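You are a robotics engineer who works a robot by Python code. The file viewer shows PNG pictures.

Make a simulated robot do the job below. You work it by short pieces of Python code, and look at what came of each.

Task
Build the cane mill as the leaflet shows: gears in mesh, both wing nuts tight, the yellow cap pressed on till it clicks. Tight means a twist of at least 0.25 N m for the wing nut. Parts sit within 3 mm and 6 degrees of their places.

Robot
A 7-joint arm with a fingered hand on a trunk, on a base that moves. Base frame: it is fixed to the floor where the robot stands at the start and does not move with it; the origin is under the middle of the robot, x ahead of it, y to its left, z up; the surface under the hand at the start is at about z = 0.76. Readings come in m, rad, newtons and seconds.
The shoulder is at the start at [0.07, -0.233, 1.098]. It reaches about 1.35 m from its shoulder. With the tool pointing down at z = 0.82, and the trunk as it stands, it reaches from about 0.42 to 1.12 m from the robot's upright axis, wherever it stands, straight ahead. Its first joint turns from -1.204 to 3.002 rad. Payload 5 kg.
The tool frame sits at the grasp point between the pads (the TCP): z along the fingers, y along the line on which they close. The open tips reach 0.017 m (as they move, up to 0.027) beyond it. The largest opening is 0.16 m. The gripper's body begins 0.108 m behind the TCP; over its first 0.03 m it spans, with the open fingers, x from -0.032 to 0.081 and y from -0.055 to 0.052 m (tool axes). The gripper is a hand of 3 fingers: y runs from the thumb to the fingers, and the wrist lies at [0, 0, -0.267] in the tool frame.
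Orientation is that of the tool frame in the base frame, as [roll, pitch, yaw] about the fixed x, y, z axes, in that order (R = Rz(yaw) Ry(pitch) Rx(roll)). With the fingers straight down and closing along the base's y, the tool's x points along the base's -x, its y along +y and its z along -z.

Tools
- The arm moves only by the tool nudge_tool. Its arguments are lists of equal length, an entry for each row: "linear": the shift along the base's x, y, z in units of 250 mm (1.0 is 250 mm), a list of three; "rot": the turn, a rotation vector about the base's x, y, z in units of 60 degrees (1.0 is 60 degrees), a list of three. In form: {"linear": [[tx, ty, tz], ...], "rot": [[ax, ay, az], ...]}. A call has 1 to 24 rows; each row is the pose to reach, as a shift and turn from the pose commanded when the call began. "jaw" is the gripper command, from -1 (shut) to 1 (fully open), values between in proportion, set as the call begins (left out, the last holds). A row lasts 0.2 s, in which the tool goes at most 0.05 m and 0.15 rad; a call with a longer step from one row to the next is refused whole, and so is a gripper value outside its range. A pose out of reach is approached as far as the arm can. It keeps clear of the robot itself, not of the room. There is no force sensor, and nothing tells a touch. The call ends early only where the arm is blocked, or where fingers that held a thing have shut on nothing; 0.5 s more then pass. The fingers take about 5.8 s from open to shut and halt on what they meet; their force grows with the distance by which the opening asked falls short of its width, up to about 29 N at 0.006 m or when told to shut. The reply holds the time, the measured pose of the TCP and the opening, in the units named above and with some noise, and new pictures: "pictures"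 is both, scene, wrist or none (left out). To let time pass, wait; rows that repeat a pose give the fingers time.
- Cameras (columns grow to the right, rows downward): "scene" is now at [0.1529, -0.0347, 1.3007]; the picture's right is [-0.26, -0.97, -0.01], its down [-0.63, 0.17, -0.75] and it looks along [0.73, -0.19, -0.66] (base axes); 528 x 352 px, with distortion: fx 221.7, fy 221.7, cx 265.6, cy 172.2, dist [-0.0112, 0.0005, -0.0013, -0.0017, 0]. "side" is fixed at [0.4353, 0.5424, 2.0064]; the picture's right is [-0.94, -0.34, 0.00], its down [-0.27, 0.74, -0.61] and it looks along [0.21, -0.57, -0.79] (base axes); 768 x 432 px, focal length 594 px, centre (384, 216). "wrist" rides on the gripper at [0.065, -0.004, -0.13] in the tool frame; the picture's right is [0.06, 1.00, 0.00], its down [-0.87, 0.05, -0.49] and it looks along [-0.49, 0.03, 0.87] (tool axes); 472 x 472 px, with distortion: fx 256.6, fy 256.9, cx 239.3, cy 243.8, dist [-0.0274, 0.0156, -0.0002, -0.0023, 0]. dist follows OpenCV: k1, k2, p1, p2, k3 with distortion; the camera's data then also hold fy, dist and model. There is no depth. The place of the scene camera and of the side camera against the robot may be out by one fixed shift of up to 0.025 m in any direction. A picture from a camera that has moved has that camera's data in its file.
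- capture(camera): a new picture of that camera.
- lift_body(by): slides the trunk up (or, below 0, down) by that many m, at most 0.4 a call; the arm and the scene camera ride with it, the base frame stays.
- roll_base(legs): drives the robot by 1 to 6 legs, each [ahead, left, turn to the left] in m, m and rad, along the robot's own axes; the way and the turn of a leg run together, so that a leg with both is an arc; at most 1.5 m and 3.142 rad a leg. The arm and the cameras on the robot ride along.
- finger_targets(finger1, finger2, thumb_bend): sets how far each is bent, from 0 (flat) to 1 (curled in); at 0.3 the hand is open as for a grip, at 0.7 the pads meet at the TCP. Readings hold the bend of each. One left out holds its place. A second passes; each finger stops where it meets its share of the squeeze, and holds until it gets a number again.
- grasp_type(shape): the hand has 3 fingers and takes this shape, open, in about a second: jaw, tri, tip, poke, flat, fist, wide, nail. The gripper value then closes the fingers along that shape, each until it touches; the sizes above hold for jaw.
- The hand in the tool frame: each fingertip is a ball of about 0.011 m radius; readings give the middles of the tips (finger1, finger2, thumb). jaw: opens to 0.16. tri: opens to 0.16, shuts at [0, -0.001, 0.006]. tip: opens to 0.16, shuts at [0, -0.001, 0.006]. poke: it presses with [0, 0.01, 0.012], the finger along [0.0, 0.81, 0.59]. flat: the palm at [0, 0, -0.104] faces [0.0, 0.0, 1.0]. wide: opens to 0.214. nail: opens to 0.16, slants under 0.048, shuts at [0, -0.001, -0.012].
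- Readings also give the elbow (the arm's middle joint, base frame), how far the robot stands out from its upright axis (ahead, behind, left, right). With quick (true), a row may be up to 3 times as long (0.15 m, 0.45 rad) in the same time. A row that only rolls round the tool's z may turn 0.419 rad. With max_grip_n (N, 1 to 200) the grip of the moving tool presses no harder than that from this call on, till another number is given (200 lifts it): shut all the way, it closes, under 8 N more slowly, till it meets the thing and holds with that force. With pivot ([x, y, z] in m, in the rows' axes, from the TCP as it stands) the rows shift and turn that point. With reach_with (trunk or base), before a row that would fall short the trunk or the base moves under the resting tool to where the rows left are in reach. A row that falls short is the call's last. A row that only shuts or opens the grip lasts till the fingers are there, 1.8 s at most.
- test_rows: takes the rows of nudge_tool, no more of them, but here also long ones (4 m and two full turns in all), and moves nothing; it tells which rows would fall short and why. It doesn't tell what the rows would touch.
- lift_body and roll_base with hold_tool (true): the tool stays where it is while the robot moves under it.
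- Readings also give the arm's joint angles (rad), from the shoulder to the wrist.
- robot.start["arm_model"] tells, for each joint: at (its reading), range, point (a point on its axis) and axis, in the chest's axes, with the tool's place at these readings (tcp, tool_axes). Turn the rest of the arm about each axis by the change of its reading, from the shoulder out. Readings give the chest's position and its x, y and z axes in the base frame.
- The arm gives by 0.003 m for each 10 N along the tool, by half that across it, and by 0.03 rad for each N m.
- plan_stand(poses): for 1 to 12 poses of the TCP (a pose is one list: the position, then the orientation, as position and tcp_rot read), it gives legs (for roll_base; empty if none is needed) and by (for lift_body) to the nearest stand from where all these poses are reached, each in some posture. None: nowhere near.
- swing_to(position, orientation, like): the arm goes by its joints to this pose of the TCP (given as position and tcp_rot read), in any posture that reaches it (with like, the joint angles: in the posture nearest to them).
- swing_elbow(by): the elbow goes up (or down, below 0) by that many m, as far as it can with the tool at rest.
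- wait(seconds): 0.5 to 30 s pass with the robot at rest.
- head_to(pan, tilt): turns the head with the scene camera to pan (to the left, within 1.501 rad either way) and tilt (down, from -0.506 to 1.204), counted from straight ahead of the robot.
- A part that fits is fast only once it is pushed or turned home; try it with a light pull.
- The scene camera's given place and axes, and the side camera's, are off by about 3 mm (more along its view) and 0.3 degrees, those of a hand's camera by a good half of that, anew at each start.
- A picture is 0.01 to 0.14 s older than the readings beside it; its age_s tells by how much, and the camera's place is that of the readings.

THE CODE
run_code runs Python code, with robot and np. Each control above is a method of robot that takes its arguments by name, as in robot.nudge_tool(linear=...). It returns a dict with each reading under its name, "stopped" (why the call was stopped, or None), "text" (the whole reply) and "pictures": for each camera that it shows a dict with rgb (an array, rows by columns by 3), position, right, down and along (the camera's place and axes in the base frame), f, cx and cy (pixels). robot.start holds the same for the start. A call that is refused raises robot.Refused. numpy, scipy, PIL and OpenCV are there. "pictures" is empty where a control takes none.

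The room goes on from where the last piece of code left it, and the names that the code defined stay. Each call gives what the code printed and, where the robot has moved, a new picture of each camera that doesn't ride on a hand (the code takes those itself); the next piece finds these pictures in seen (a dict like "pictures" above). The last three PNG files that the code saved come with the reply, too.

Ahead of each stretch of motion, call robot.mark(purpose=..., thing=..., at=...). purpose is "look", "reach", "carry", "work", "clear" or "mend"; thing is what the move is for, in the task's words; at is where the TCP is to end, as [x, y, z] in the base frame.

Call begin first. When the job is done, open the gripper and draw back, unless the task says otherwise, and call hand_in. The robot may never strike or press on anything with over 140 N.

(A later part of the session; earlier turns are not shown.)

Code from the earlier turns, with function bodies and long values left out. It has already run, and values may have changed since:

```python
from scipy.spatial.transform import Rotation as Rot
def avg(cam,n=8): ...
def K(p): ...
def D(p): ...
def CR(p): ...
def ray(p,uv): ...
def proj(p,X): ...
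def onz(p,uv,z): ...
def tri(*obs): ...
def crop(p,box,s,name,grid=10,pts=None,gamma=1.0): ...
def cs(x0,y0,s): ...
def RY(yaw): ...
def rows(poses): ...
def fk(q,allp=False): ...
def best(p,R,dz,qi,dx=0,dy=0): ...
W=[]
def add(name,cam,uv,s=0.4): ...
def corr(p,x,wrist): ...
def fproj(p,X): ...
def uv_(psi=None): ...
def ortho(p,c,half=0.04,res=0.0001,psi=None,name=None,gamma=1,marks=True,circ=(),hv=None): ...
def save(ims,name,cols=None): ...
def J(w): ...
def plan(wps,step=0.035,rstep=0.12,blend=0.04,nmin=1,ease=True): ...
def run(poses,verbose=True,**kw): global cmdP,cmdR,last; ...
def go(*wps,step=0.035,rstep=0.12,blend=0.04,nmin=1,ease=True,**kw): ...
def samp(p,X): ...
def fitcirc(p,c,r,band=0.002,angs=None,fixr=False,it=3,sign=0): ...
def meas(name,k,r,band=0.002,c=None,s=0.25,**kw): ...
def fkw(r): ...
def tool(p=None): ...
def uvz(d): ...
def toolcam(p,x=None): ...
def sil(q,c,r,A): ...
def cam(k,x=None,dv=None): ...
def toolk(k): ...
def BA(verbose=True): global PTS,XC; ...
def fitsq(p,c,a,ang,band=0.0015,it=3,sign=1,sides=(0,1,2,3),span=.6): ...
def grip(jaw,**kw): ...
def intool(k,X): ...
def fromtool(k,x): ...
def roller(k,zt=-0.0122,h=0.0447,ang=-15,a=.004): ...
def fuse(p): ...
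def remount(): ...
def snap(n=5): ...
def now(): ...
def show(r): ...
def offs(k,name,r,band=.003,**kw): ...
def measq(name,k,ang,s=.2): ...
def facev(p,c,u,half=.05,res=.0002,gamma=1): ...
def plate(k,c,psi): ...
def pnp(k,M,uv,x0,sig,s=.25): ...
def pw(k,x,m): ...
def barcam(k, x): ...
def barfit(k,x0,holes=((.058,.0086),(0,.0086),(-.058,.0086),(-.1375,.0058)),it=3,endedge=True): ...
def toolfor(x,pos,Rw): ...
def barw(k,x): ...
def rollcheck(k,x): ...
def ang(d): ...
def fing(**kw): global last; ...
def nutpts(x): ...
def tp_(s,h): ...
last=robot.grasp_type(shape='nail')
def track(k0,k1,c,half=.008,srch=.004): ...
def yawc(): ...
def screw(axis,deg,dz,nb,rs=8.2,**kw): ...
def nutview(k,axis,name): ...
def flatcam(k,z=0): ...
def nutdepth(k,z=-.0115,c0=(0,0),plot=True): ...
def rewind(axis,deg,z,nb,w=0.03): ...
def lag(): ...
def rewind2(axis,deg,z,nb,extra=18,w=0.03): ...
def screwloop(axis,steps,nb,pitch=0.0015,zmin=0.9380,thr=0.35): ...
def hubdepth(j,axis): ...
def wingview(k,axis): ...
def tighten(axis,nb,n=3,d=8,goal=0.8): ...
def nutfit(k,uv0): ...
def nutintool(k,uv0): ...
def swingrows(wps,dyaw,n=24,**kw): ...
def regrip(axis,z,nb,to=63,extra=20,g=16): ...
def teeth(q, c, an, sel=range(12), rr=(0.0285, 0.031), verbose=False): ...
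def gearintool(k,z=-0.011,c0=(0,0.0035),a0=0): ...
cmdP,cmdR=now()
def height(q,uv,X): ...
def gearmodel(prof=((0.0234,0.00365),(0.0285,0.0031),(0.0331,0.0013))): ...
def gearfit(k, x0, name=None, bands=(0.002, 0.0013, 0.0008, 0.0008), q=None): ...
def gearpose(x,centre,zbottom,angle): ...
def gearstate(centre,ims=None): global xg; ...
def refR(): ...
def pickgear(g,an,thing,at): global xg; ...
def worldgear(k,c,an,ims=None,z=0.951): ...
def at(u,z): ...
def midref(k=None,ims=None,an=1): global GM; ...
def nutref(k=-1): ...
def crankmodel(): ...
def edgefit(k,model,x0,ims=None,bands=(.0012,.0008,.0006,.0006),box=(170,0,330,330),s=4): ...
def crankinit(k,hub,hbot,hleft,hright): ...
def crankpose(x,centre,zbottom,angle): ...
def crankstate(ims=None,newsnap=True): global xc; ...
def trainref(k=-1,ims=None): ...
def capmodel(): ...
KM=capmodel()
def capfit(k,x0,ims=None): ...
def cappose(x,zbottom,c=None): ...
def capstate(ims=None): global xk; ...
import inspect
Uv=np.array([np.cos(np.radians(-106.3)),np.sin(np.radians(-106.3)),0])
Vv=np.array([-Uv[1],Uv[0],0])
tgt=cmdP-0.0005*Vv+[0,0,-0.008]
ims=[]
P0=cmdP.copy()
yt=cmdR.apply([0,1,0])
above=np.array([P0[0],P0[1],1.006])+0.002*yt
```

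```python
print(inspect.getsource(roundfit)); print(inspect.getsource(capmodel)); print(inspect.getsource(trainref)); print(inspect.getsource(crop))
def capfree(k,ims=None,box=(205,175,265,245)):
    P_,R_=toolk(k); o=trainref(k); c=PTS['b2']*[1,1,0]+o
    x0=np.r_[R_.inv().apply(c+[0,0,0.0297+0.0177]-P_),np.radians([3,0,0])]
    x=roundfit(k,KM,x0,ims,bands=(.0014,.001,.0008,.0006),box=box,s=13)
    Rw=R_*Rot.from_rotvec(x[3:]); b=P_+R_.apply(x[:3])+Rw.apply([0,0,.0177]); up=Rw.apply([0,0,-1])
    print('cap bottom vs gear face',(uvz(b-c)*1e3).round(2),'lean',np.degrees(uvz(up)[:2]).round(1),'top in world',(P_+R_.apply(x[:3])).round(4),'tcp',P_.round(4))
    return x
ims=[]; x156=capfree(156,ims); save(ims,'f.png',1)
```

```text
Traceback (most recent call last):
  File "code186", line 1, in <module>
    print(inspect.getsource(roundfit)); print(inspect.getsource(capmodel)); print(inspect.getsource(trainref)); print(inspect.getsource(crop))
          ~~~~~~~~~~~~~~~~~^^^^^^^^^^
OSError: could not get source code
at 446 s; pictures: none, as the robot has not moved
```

```python
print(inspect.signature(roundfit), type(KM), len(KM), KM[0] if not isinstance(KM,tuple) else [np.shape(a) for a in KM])
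def capfree(k,ims=None,box=(205,175,265,245)):
    P_,R_=toolk(k); o=trainref(k); c=PTS['b2']*[1,1,0]+o
    x0=np.r_[R_.inv().apply(c+[0,0,0.0297+0.0177]-P_),np.radians([3,0,0])]
    x=roundfit(k,KM,x0,ims,bands=(.0014,.001,.0008,.0006),box=box,s=13)
    Rw=R_*Rot.from_rotvec(x[3:]); b=P_+R_.apply(x[:3])+Rw.apply([0,0,.0177]); up=Rw.apply([0,0,-1])
    print('cap bottom vs gear face',(uvz(b-c)*1e3).round(2),'lean',np.degrees(uvz(up)[:2]).round(1),'top in world',(P_+R_.apply(x[:3])).round(4),'tcp',P_.round(4))
    return x
ims=[]; x156=capfree(156,ims); save(ims,'f.png',1)
```

```text
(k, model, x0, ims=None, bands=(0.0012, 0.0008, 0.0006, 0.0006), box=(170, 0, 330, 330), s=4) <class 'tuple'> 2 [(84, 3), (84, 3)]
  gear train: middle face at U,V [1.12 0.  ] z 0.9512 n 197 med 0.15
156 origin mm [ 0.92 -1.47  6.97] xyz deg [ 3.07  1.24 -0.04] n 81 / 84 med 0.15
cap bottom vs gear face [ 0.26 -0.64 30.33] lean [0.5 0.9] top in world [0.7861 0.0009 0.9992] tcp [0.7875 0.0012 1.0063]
at 446 s; pictures: f.png
```

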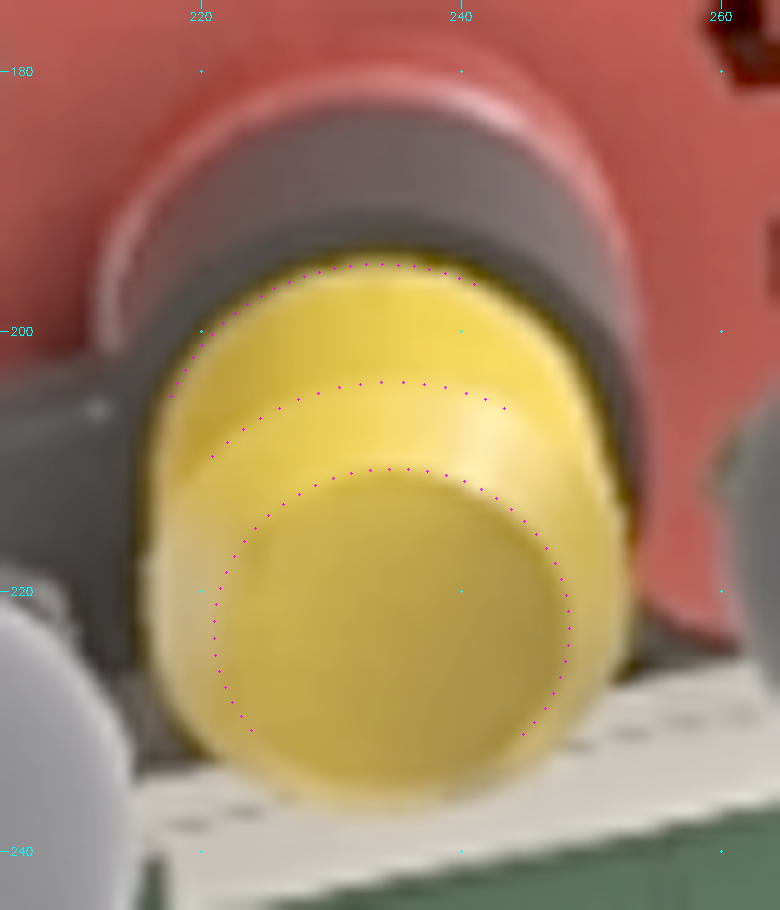

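```python
xt=cmdR.apply([1,0,0])
P0=cmdP.copy(); Pc=P0+0.0008*xt+0.001*yt
zs=[1.005,1.004,1.0025,1.001,0.998,0.995,0.992,0.9895,0.988]
robot.mark(purpose='work',thing='yellow cap',at=[float(Pc[0]),float(Pc[1]),0.998])
run([(np.array([Pc[0],Pc[1],z]),cmdR) for z in zs],jaw=-1,max_grip_n=200)
print(lag())
snap(6); trainref(-1)
crop(W[-1],(140,140,340,340),5,'c.png')
```

```text
t 448.1 tool [0.7874 0.0014 0.9947] err uvz mm [ 0.3 -0.4  6.7] yaw 143.92 rot err uvz [-0.33  0.07 -0.06] w 0.0001 stop None
   q [1.904, 0.305, -2.053, 1.696, -1.11, 0.241, 2.012] tips [[0.0159, 0.002, -0.0156], [-0.0154, 0.003, -0.015], [-0.0003, -0.0047, -0.0179]]
(np.float64(-0.06454395929066735), array([ 0.2635, -0.4317,  6.6842]))
W 157
  gear train: middle face at U,V [ 1.98 -0.09] z 0.9522 n 162 med 0.19
at 448 s; pictures: scene, side, c.png
```

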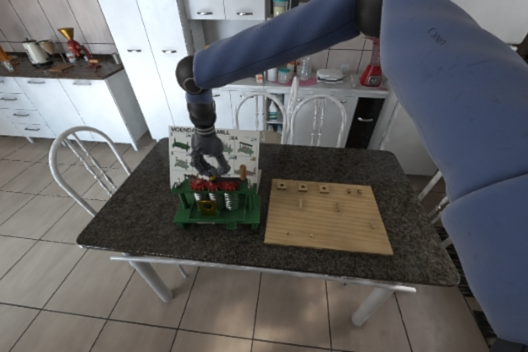

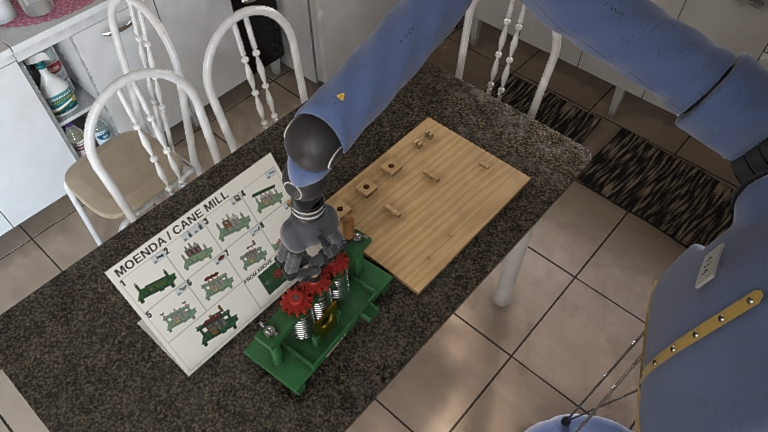

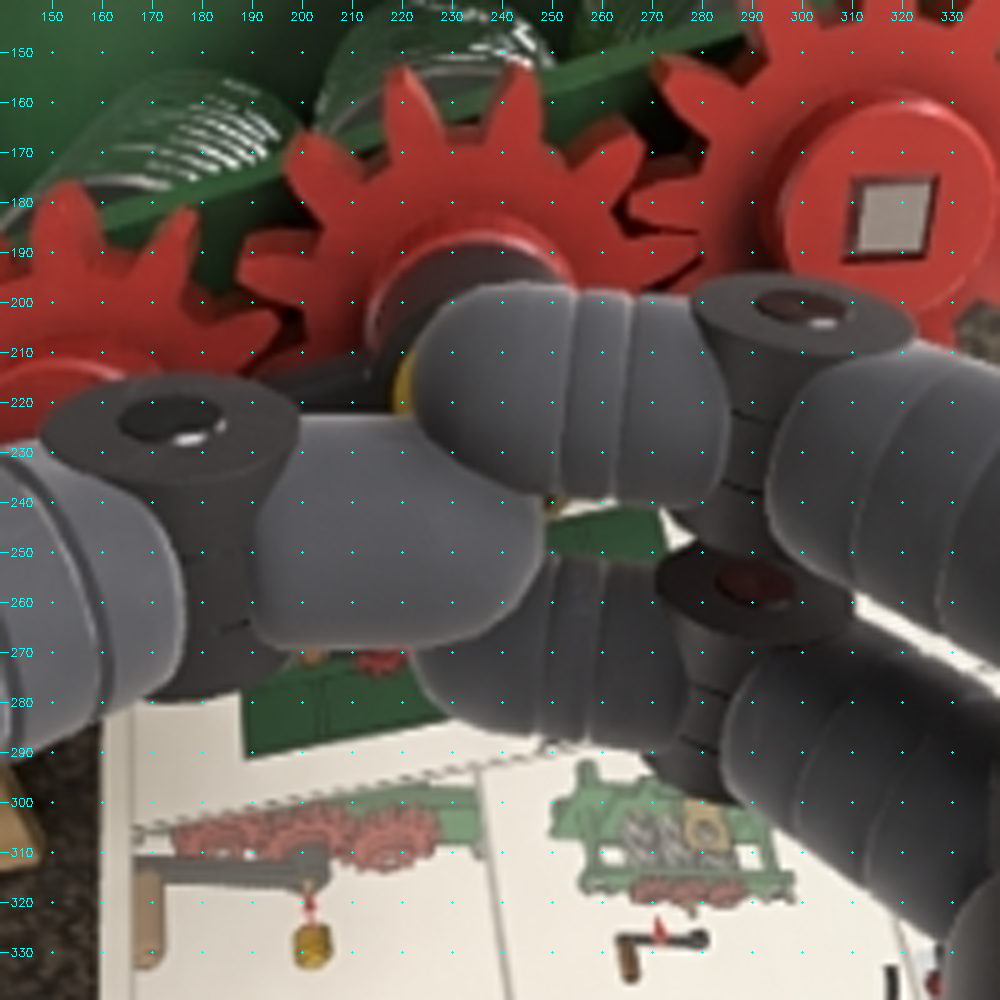

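```python
robot.mark(purpose='work',thing='yellow cap',at=[float(Pc[0]),float(Pc[1]),0.993])
run([(np.array([Pc[0],Pc[1],z]),cmdR) for z in (0.9855,0.983,0.9812)])
print(lag())
snap(6); trainref(-1)
crop(W[-1],(140,140,340,340),5,'c.png')
```

```text
t 449.0 tool [ 0.7875 -0.0001  0.9934] err uvz mm [ 1.6  0.  12.2] yaw 143.86 rot err uvz [-0.3   0.17 -0.12] w 0.0001 stop None
   q [1.901, 0.309, -2.051, 1.696, -1.108, 0.237, 2.009] tips [[0.0159, 0.002, -0.0156], [-0.0154, 0.003, -0.015], [-0.0004, -0.0051, -0.0186]]
(np.float64(-0.12408885368907047), array([ 1.6044,  0.042 , 12.2404]))
W 158
  gear train: middle face at U,V [2.07 0.77] z 0.9517 n 193 med 0.23
at 449 s; pictures: scene, side, c.png
```

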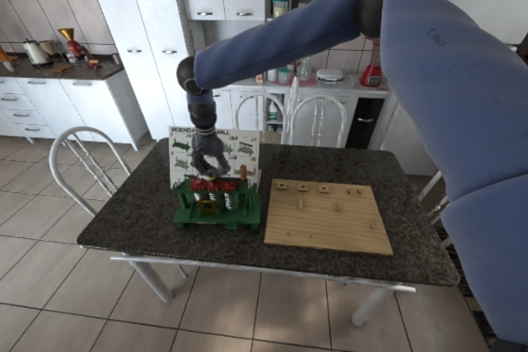

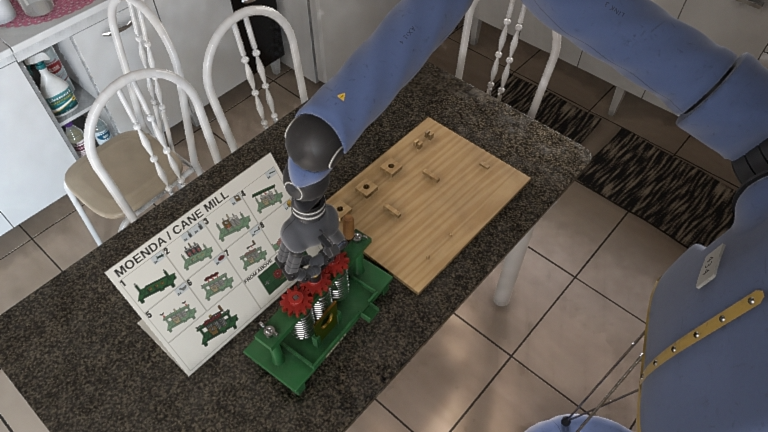

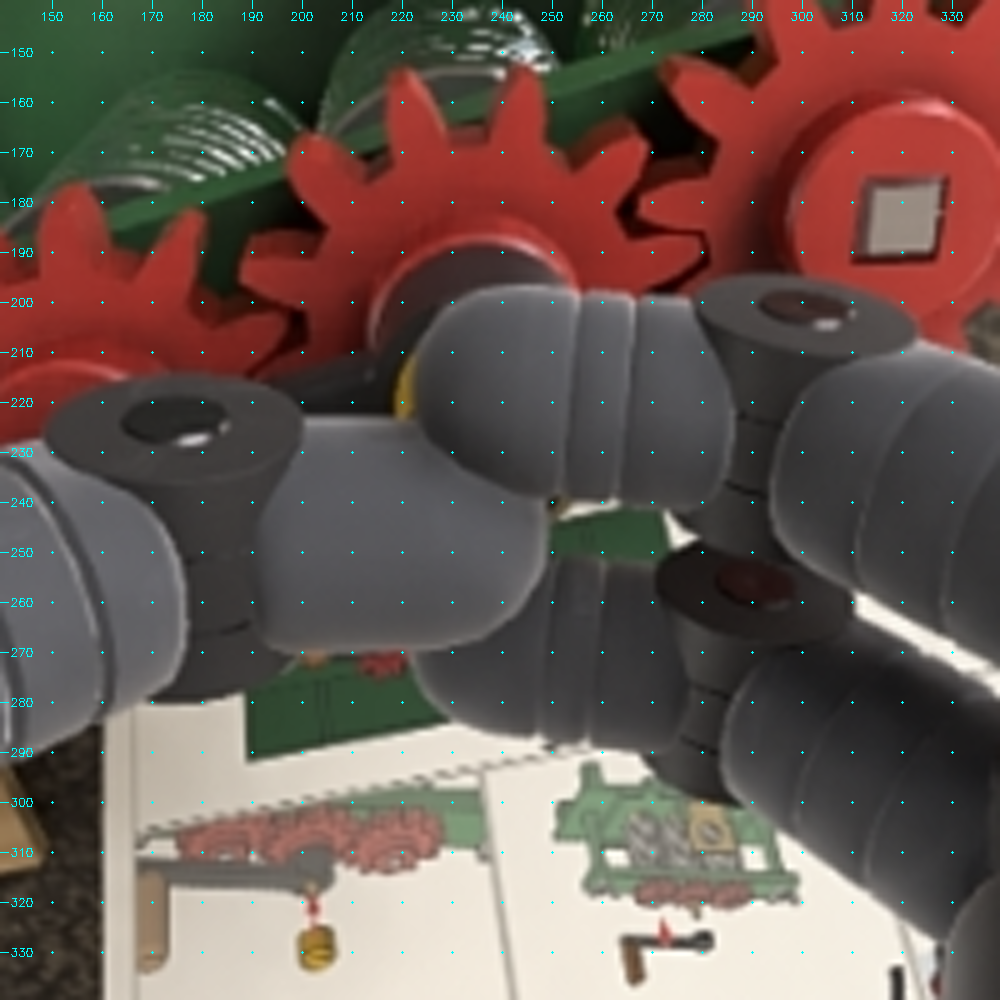

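```python
Pg=np.array([0.7868,-0.0014,0.984])
robot.mark(purpose='reach',thing='yellow cap',at=[float(v) for v in Pg])
def pz(f,z): 
    p=Pc+(Pg-Pc)*f; p=p.copy(); p[2]=z; return (p,cmdR)
run([pz(0,0.999),pz(.2,1.003),pz(.6,1.0045),pz(1,1.0045)],jaw=J(0.024))
snap(6); ims=[]; x159=capfree(len(W)-1,ims); save(ims,'f.png',1)
crop(W[-1],(140,140,340,340),5,'c.png')
```

```text
t 450.2 tool [ 0.7869 -0.0014  1.0045] err uvz mm [-0.   0.1  0. ] yaw 143.96 rot err uvz [-0.28  0.05 -0.02] w 0.0224 stop None
   q [1.923, 0.314, -2.053, 1.714, -1.11, 0.248, 2.019] tips [[0.0147, 0.022, -0.0122], [-0.0148, 0.0226, -0.0122], [0.0003, -0.0241, -0.0133]]
W 159
  gear train: middle face at U,V [1.76 1.17] z 0.9519 n 200 med 0.16
159 origin mm [0.35 1.32 6.32] xyz deg [ 3.27  1.26 -0.04] n 82 / 84 med 0.11
cap bottom vs gear face [-0.01 -0.2  28.68] lean [0.3 1. ] top in world [0.7876 0.0001 0.9983] tcp [ 0.7869 -0.0014  1.0045]
at 450 s; pictures: scene, side, f.png, c.png
```

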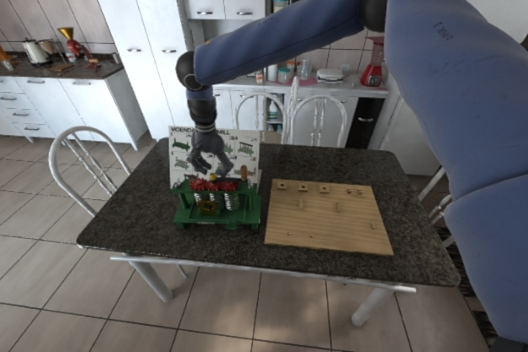

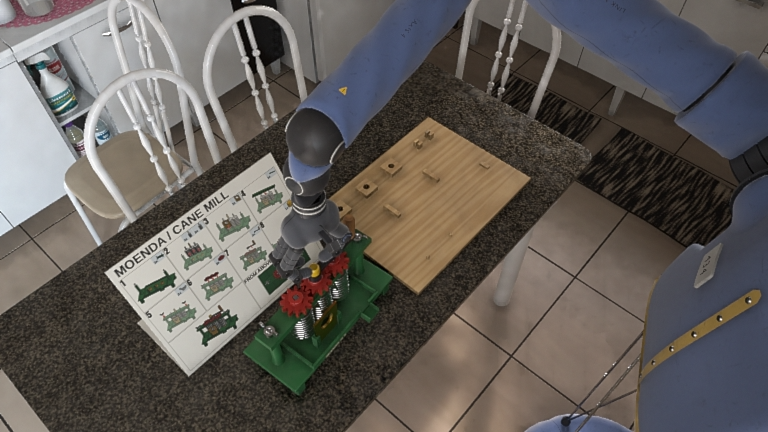

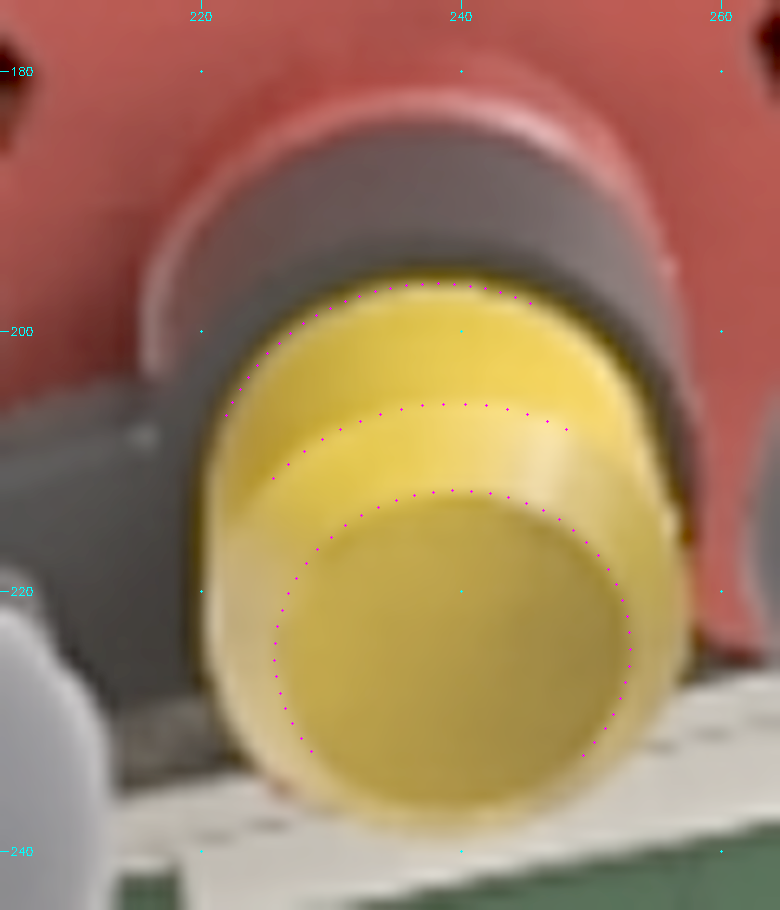

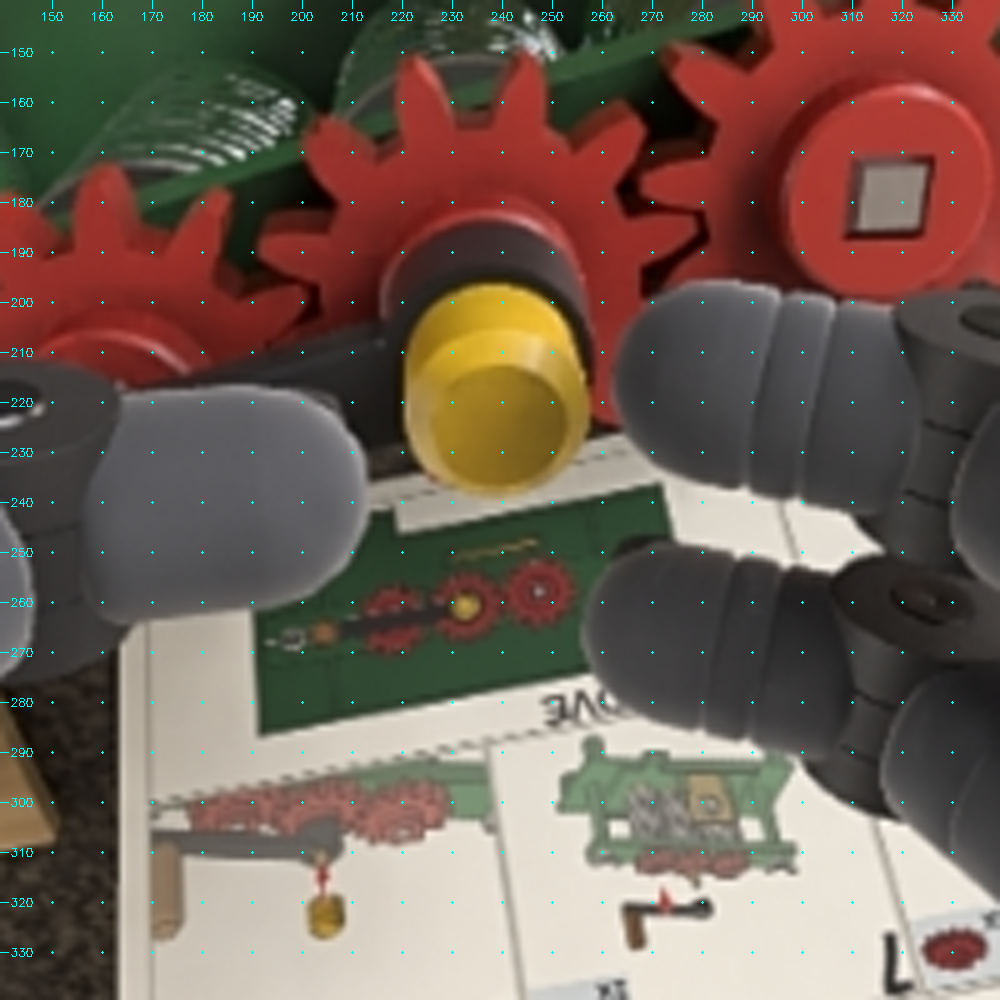

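```python
Pg=np.array([0.7868,-0.0014,0.9825])
robot.mark(purpose='reach',thing='yellow cap',at=[float(v) for v in Pg])
go((Pg,None),step=0.009,nmin=3)
grip(-1,max_grip_n=4)
xk=np.r_[0.0004,0.002,-0.0158,np.radians([3,1,0])]
ims=[]; d0=capstate(ims); print(lag())
```

```text
t 451.4 tool [ 0.7855 -0.0014  0.9829] err uvz mm [ 0.4 -1.3  0.4] yaw 143.94 rot err uvz [-0.34  0.12 -0.05] w 0.0225 stop None
   q [1.895, 0.312, -2.058, 1.709, -1.101, 0.222, 2.016] tips [[0.0146, 0.0231, -0.0122], [-0.0148, 0.0226, -0.0122], [0.0003, -0.0241, -0.0133]]
t 452.7 tool [ 0.7857 -0.001   0.9829] err uvz mm [-0.1 -1.2  0.4] yaw 143.94 rot err uvz [-0.34  0.13 -0.04] w 0.0125 stop None
   q [1.895, 0.312, -2.058, 1.709, -1.101, 0.222, 2.016] tips [[0.0149, 0.0158, -0.012], [-0.0153, 0.0159, -0.0125], [-0.0001, -0.0196, -0.0131]]
W 160
160 origin mm [  0.06   2.74 -16.14] xyz deg [ 3.01  1.08 -0.02] n 84 / 84 med 0.11
  gear train: middle face at U,V [1.51 0.59] z 0.9518 n 173 med 0.18
cap bottom vs middle gear face U,V,Z mm [ 0.07 -0.54 29.63] lean U,V deg [0.6 0.8]
(np.float64(-0.04308190879546124), array([-0.0595, -1.1554,  0.3614]))
at 453 s; pictures: scene, side
```

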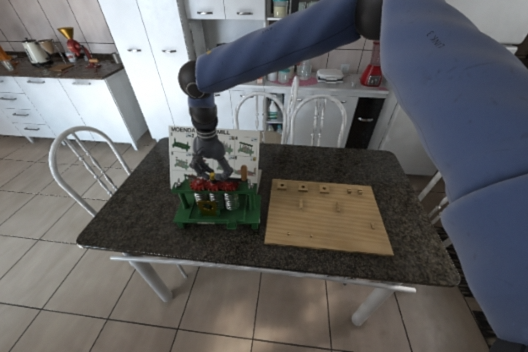

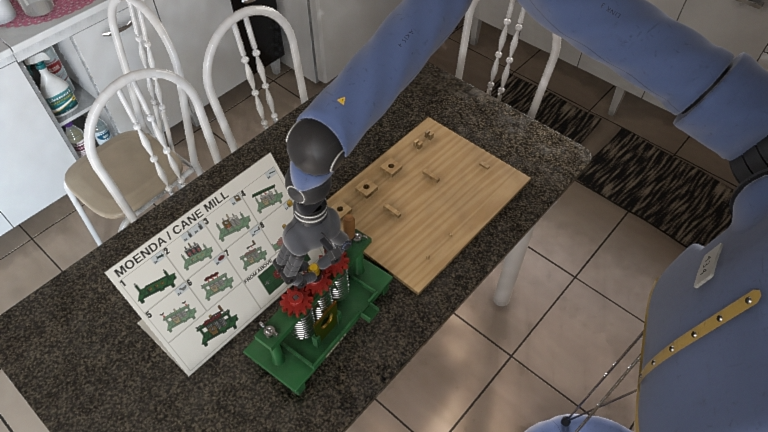

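```python
tgt=cmdP+[0,0,0.004]
robot.mark(purpose='work',thing='yellow cap',at=[float(v) for v in tgt])
go((tgt,None),step=0.002,nmin=2)
ims=[]; xk[2]+=0.001; d1=capstate(ims); print(lag())
a=crop(W[-2],(195,175,285,275),10,None,gamma=.7); b=crop(W[-1],(195,175,285,275),10,None,gamma=.7)
save([a,b],'f.png',2)
```

```text
t 454.0 tool [ 0.7865 -0.0003  0.9861] err uvz mm [-0.9 -0.6 -0.4] yaw 143.97 rot err uvz [-0.32  0.07 -0.02] w 0.0106 stop None
   q [1.897, 0.312, -2.054, 1.707, -1.103, 0.225, 2.016] tips [[0.0145, 0.0159, -0.0108], [-0.0154, 0.0152, -0.0119], [0.0004, -0.0184, -0.0115]]
W 161
161 origin mm [  0.18   2.21 -13.45] xyz deg [ 3.11  1.15 -0.03] n 83 / 84 med 0.1
  gear train: middle face at U,V [1.18 0.67] z 0.9521 n 171 med 0.26
cap bottom vs middle gear face U,V,Z mm [-0.14 -0.28 29.84] lean U,V deg [0.4 0.9]
(np.float64(-0.017274130234016968), array([-0.9427, -0.5502, -0.4479]))
at 454 s; pictures: scene, side, f.png
```

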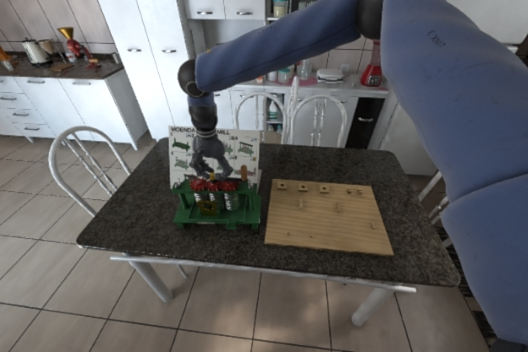

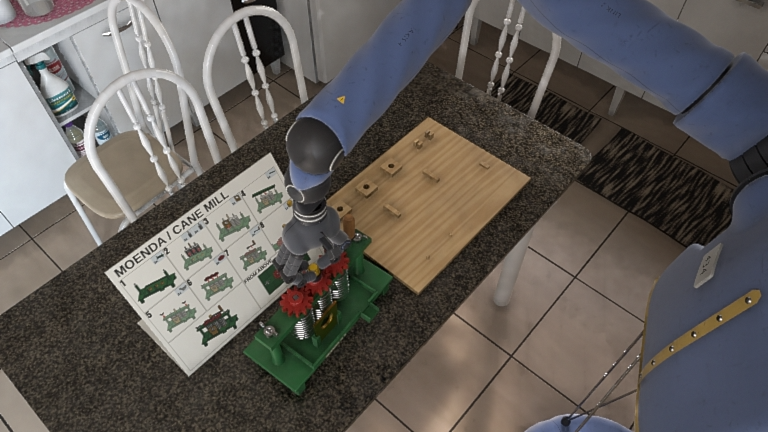

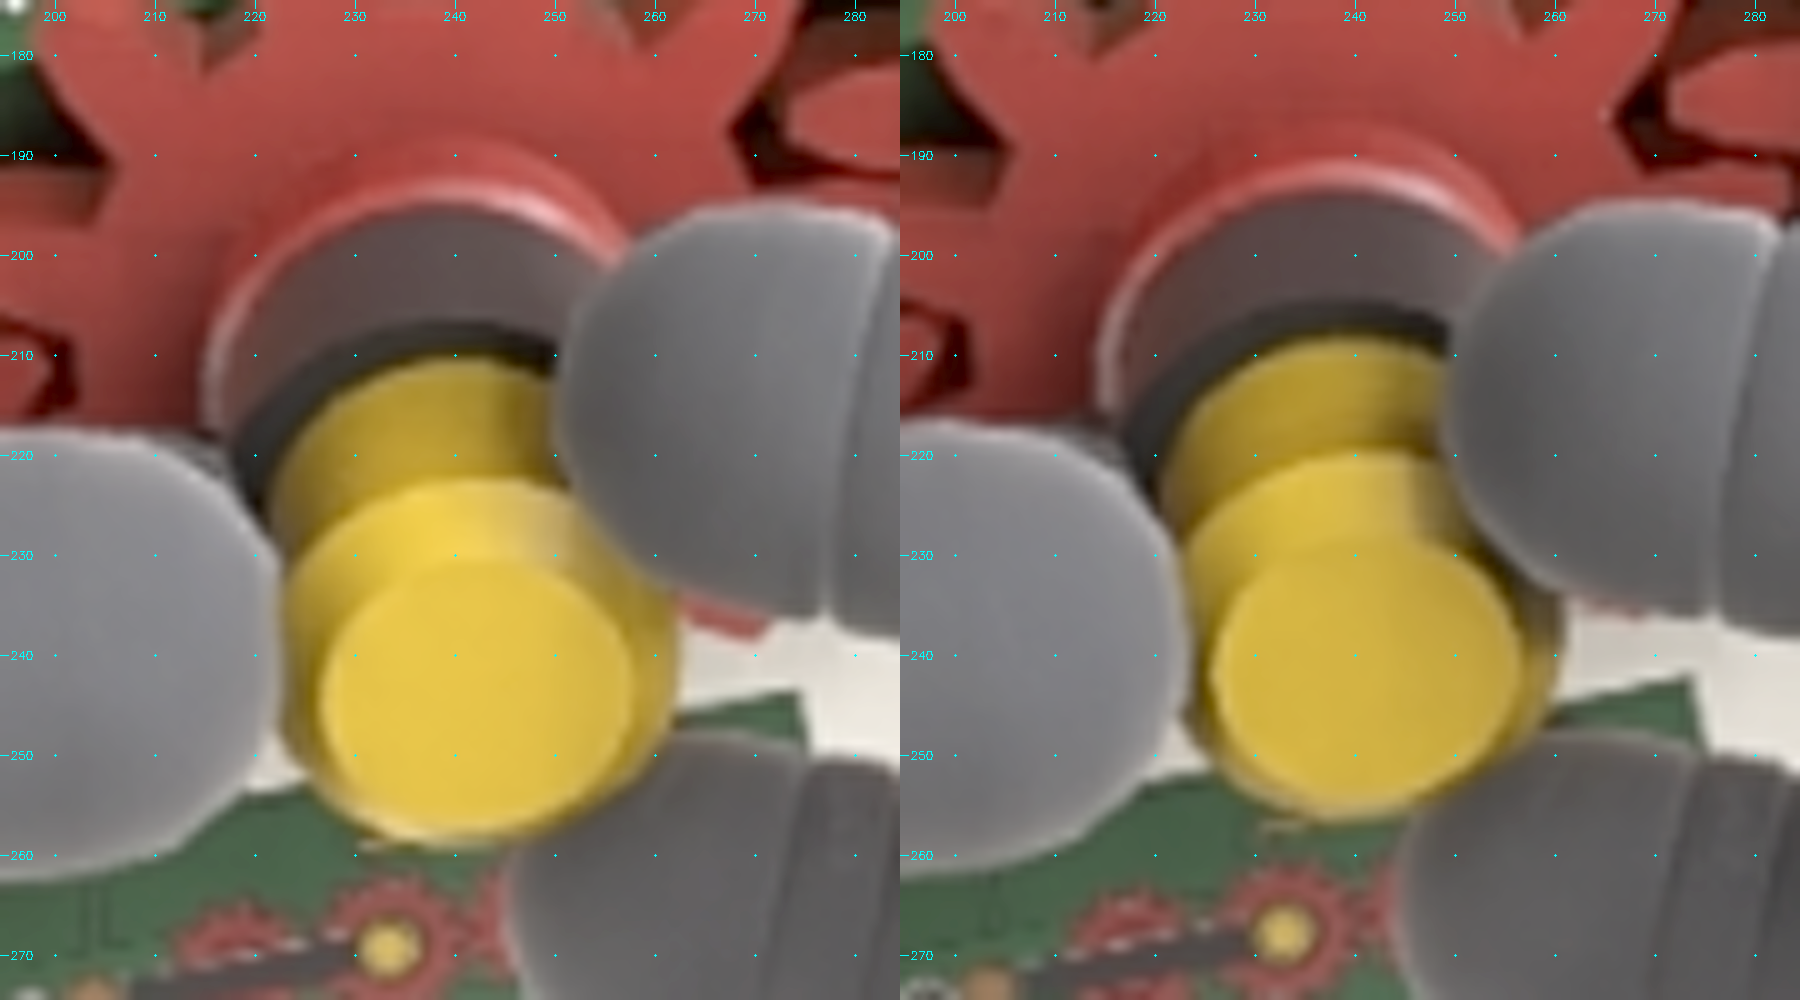

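```python
tgt=cmdP+[0,0,0.003]
robot.mark(purpose='work',thing='yellow cap',at=[float(v) for v in tgt])
go((tgt,None),step=0.002,nmin=2)
ims=[]; xk[2]+=0.002; d1=capstate(ims); print(lag())
a=crop(W[-2],(195,175,285,275),10,None,gamma=.7); b=crop(W[-1],(195,175,285,275),10,None,gamma=.7)
save([a,b],'f.png',2)
```

```text
t 454.7 tool [ 0.7856 -0.0016  0.9905] err uvz mm [ 0.5 -1.1  1. ] yaw 143.93 rot err uvz [-0.28  0.08 -0.06] w 0.0105 stop None
   q [1.901, 0.314, -2.053, 1.709, -1.107, 0.229, 2.014] tips [[0.0145, 0.0159, -0.0108], [-0.0154, 0.0152, -0.0119], [0.0006, -0.018, -0.0133]]
W 162
162 origin mm [ 0.53  2.42 -9.52] xyz deg [ 3.4   1.01 -0.03] n 77 / 84 med 0.1
  gear train: middle face at U,V [1.99 0.08] z 0.9523 n 178 med 0.22
cap bottom vs middle gear face U,V,Z mm [ 0.04 -0.36 30.1 ] lean U,V deg [0.1 0.9]
(np.float64(-0.05649135536660928), array([ 0.4771, -1.061 ,  0.9774]))
at 455 s; pictures: scene, side, f.png
```

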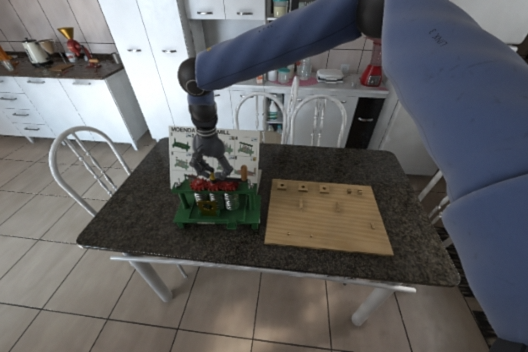

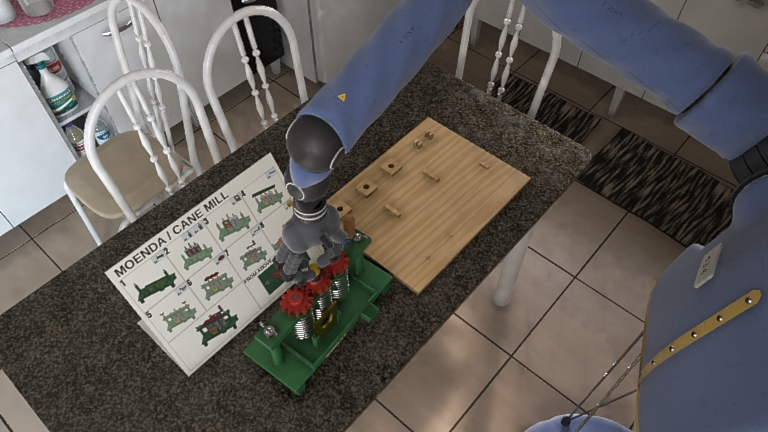

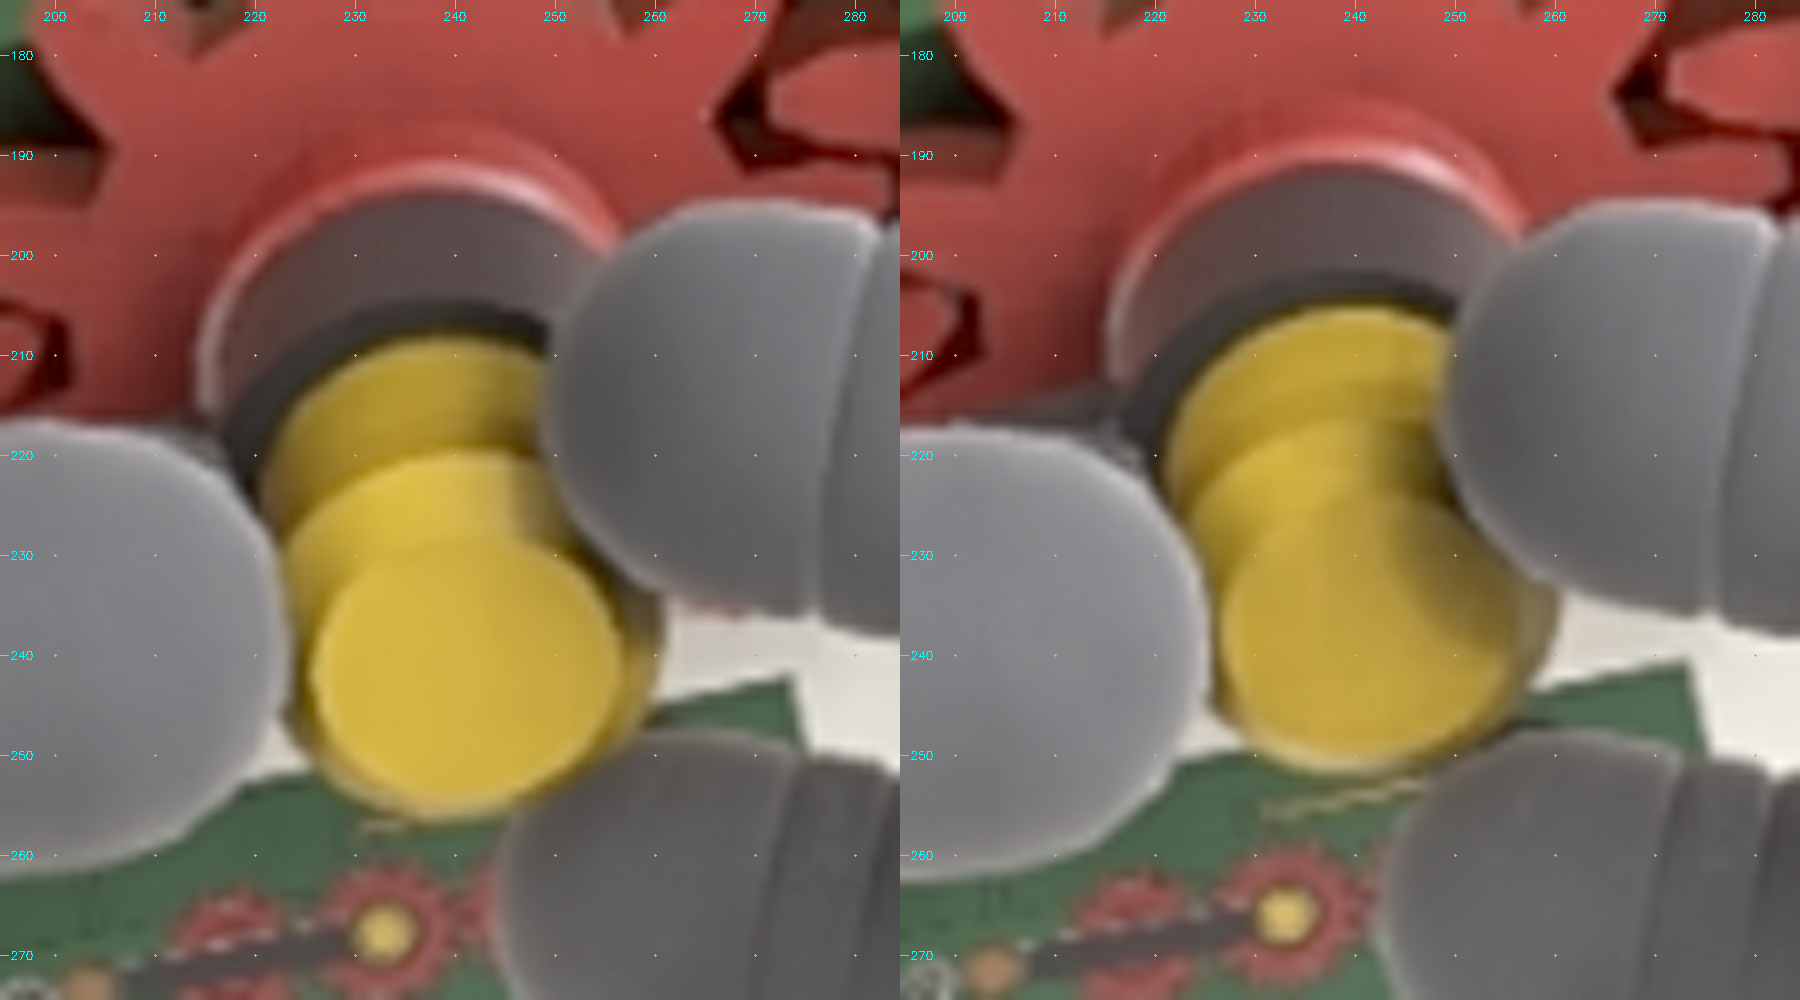

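```python
P0=cmdP.copy(); end=P0-0.14*Vv; end[2]=1.13
robot.mark(purpose='clear',thing='yellow cap',at=[float(v) for v in end])
poses=[(P0+[0,0,0.003],cmdR)]
cmd_save=cmdP.copy(); cmdP=P0+[0,0,0.003]
poses+=plan(((np.array([P0[0],P0[1],1.095]),None),(end,None)),0.035,0.12,0.04,1,True)
cmdP=cmd_save
print(len(poses)); print(robot.test_rows(**rows(poses))['text'][:300])
run(poses,jaw=1,max_grip_n=200)
snap(8)
crop(W[-1],(0,0,472,472),3,'c.png',gamma=.8)
```

```text
10
every row is in reach
fingertips at the last pose, as now bent (base frame): [[0.649, 0.059, 1.142], [0.672, 0.041, 1.143], [0.641, 0.023, 1.142]]
t 457.2 tool [0.6535 0.038  1.1332] err uvz mm [-0.4  1.   3.2] yaw 143.93 rot err uvz [-0.12  0.09 -0.06] w 0.1597 stop None
   q [2.082, 0.335, -1.881, 1.997, -1.208, 0.337, 2.292] tips [[0.0145, 0.0903, 0.0057], [-0.0145, 0.0909, 0.0059], [0.0003, -0.0927, 0.0051]]
W 163
at 457 s; pictures: scene, side, c.png
```

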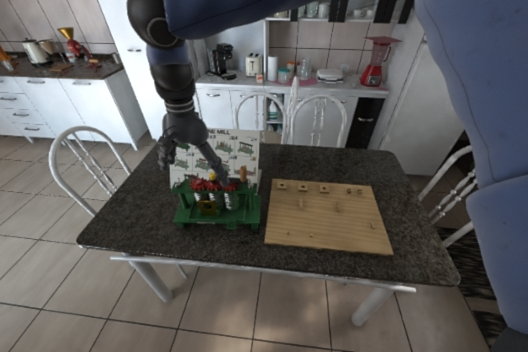

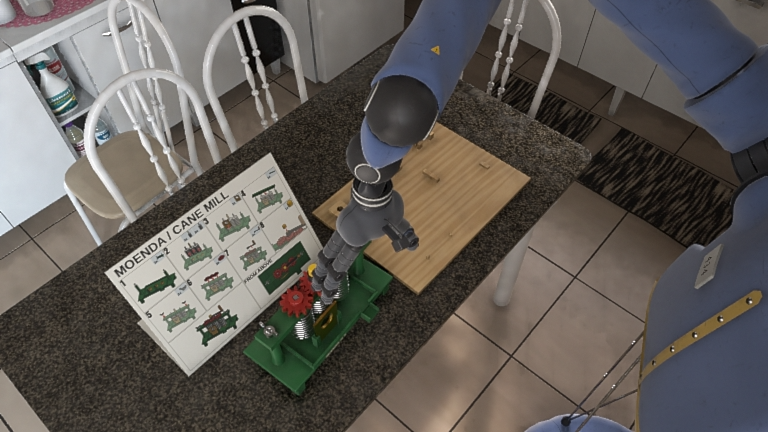

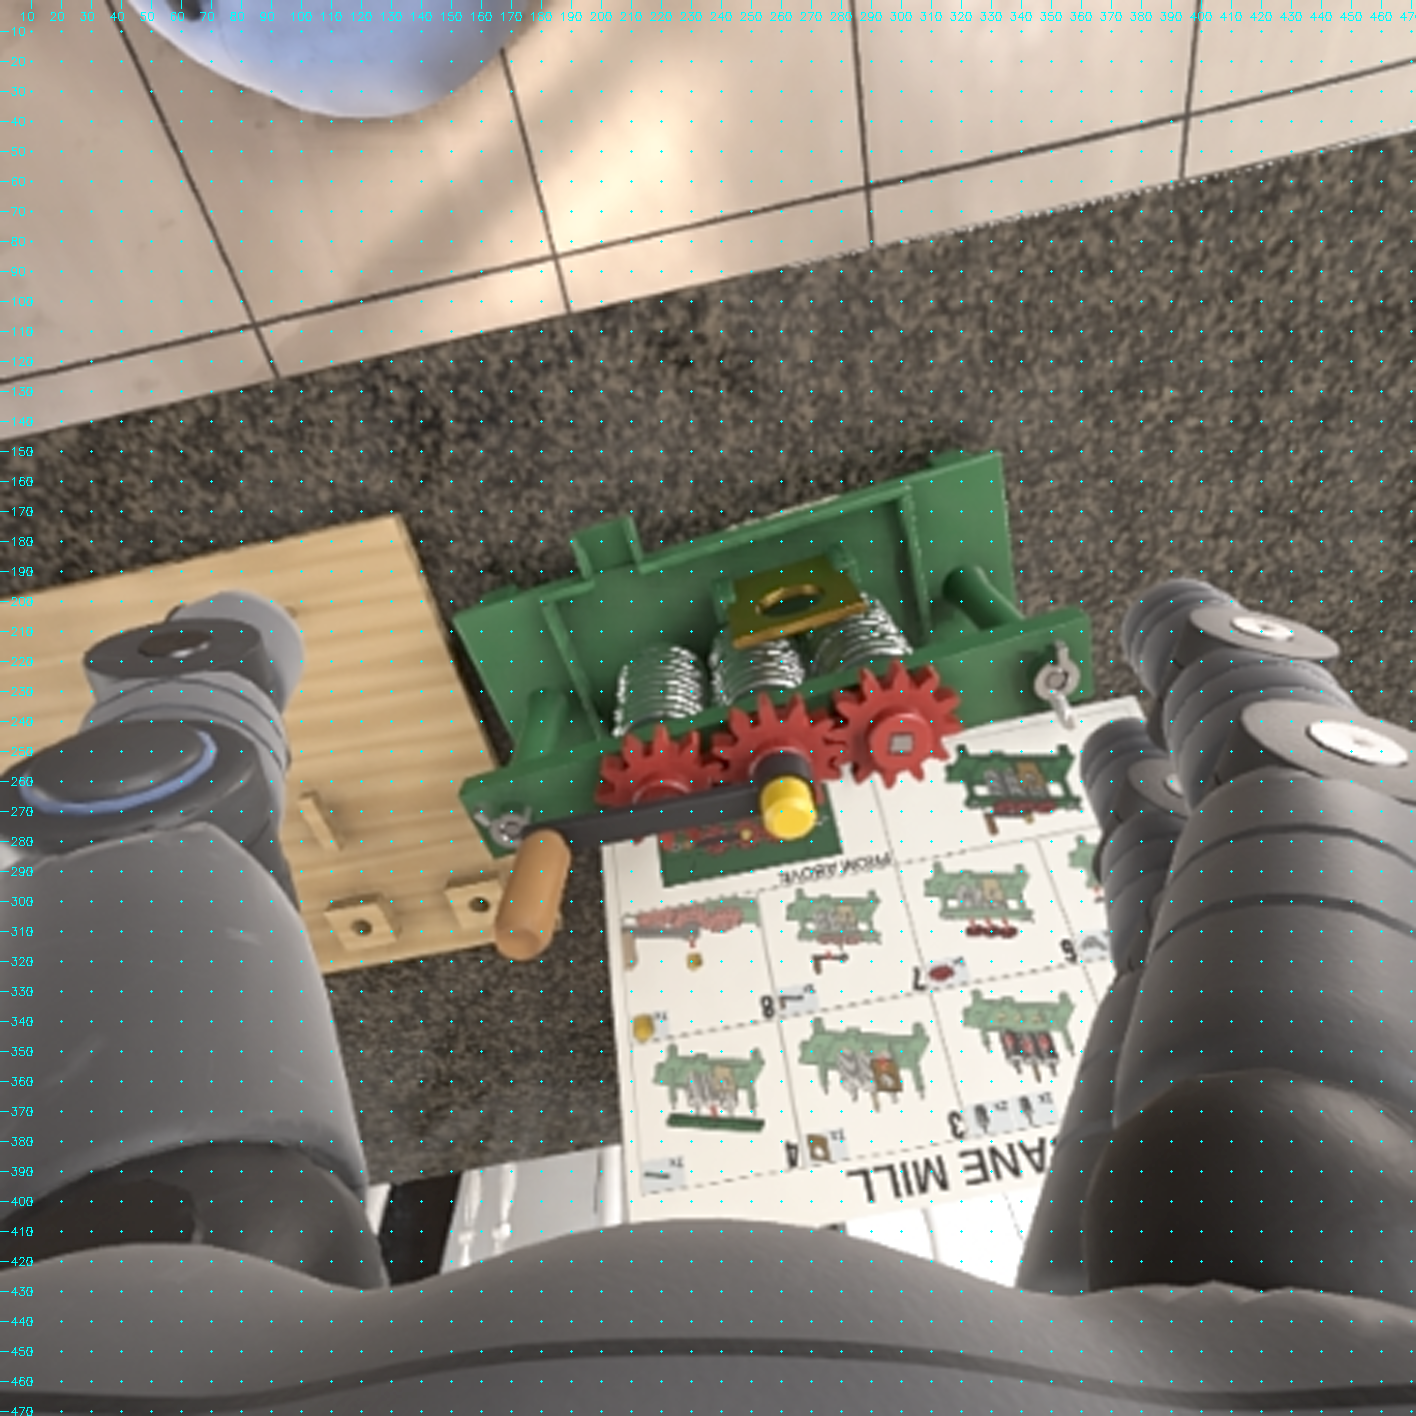

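```python
from PIL import Image
def big(a,box,s,rot=0):
    a=np.asarray(a); a=a if a.dtype==np.uint8 else np.clip(a*(255 if a.max()<=1.5 else 1),0,255).astype(np.uint8)
    im=Image.fromarray(a).crop(box); im=im.resize((int(im.width*s),int(im.height*s)),Image.LANCZOS); return im.rotate(rot)
big(W[-1]['rgb'],(135,135,395,345),6,180).save('a.png')
sc=avg('scene',8); sd=avg('side',8)
big(sc['rgb'],(150,115,410,265),6).save('b.png')
s0=robot.start['pictures']['side']['rgb'] if 'side' in robot.start['pictures'] else None
if s0 is not None:
    A=big(s0,(80,90,560,410),2);B=big(sd['rgb'],(80,90,560,410),2); o=Image.new('RGB',(A.width*2,A.height)); o.paste(A,(0,0)); o.paste(B,(A.width,0)); o.save('c.png')
```

```text
at 457 s; pictures: a.png, b.png, c.png
```

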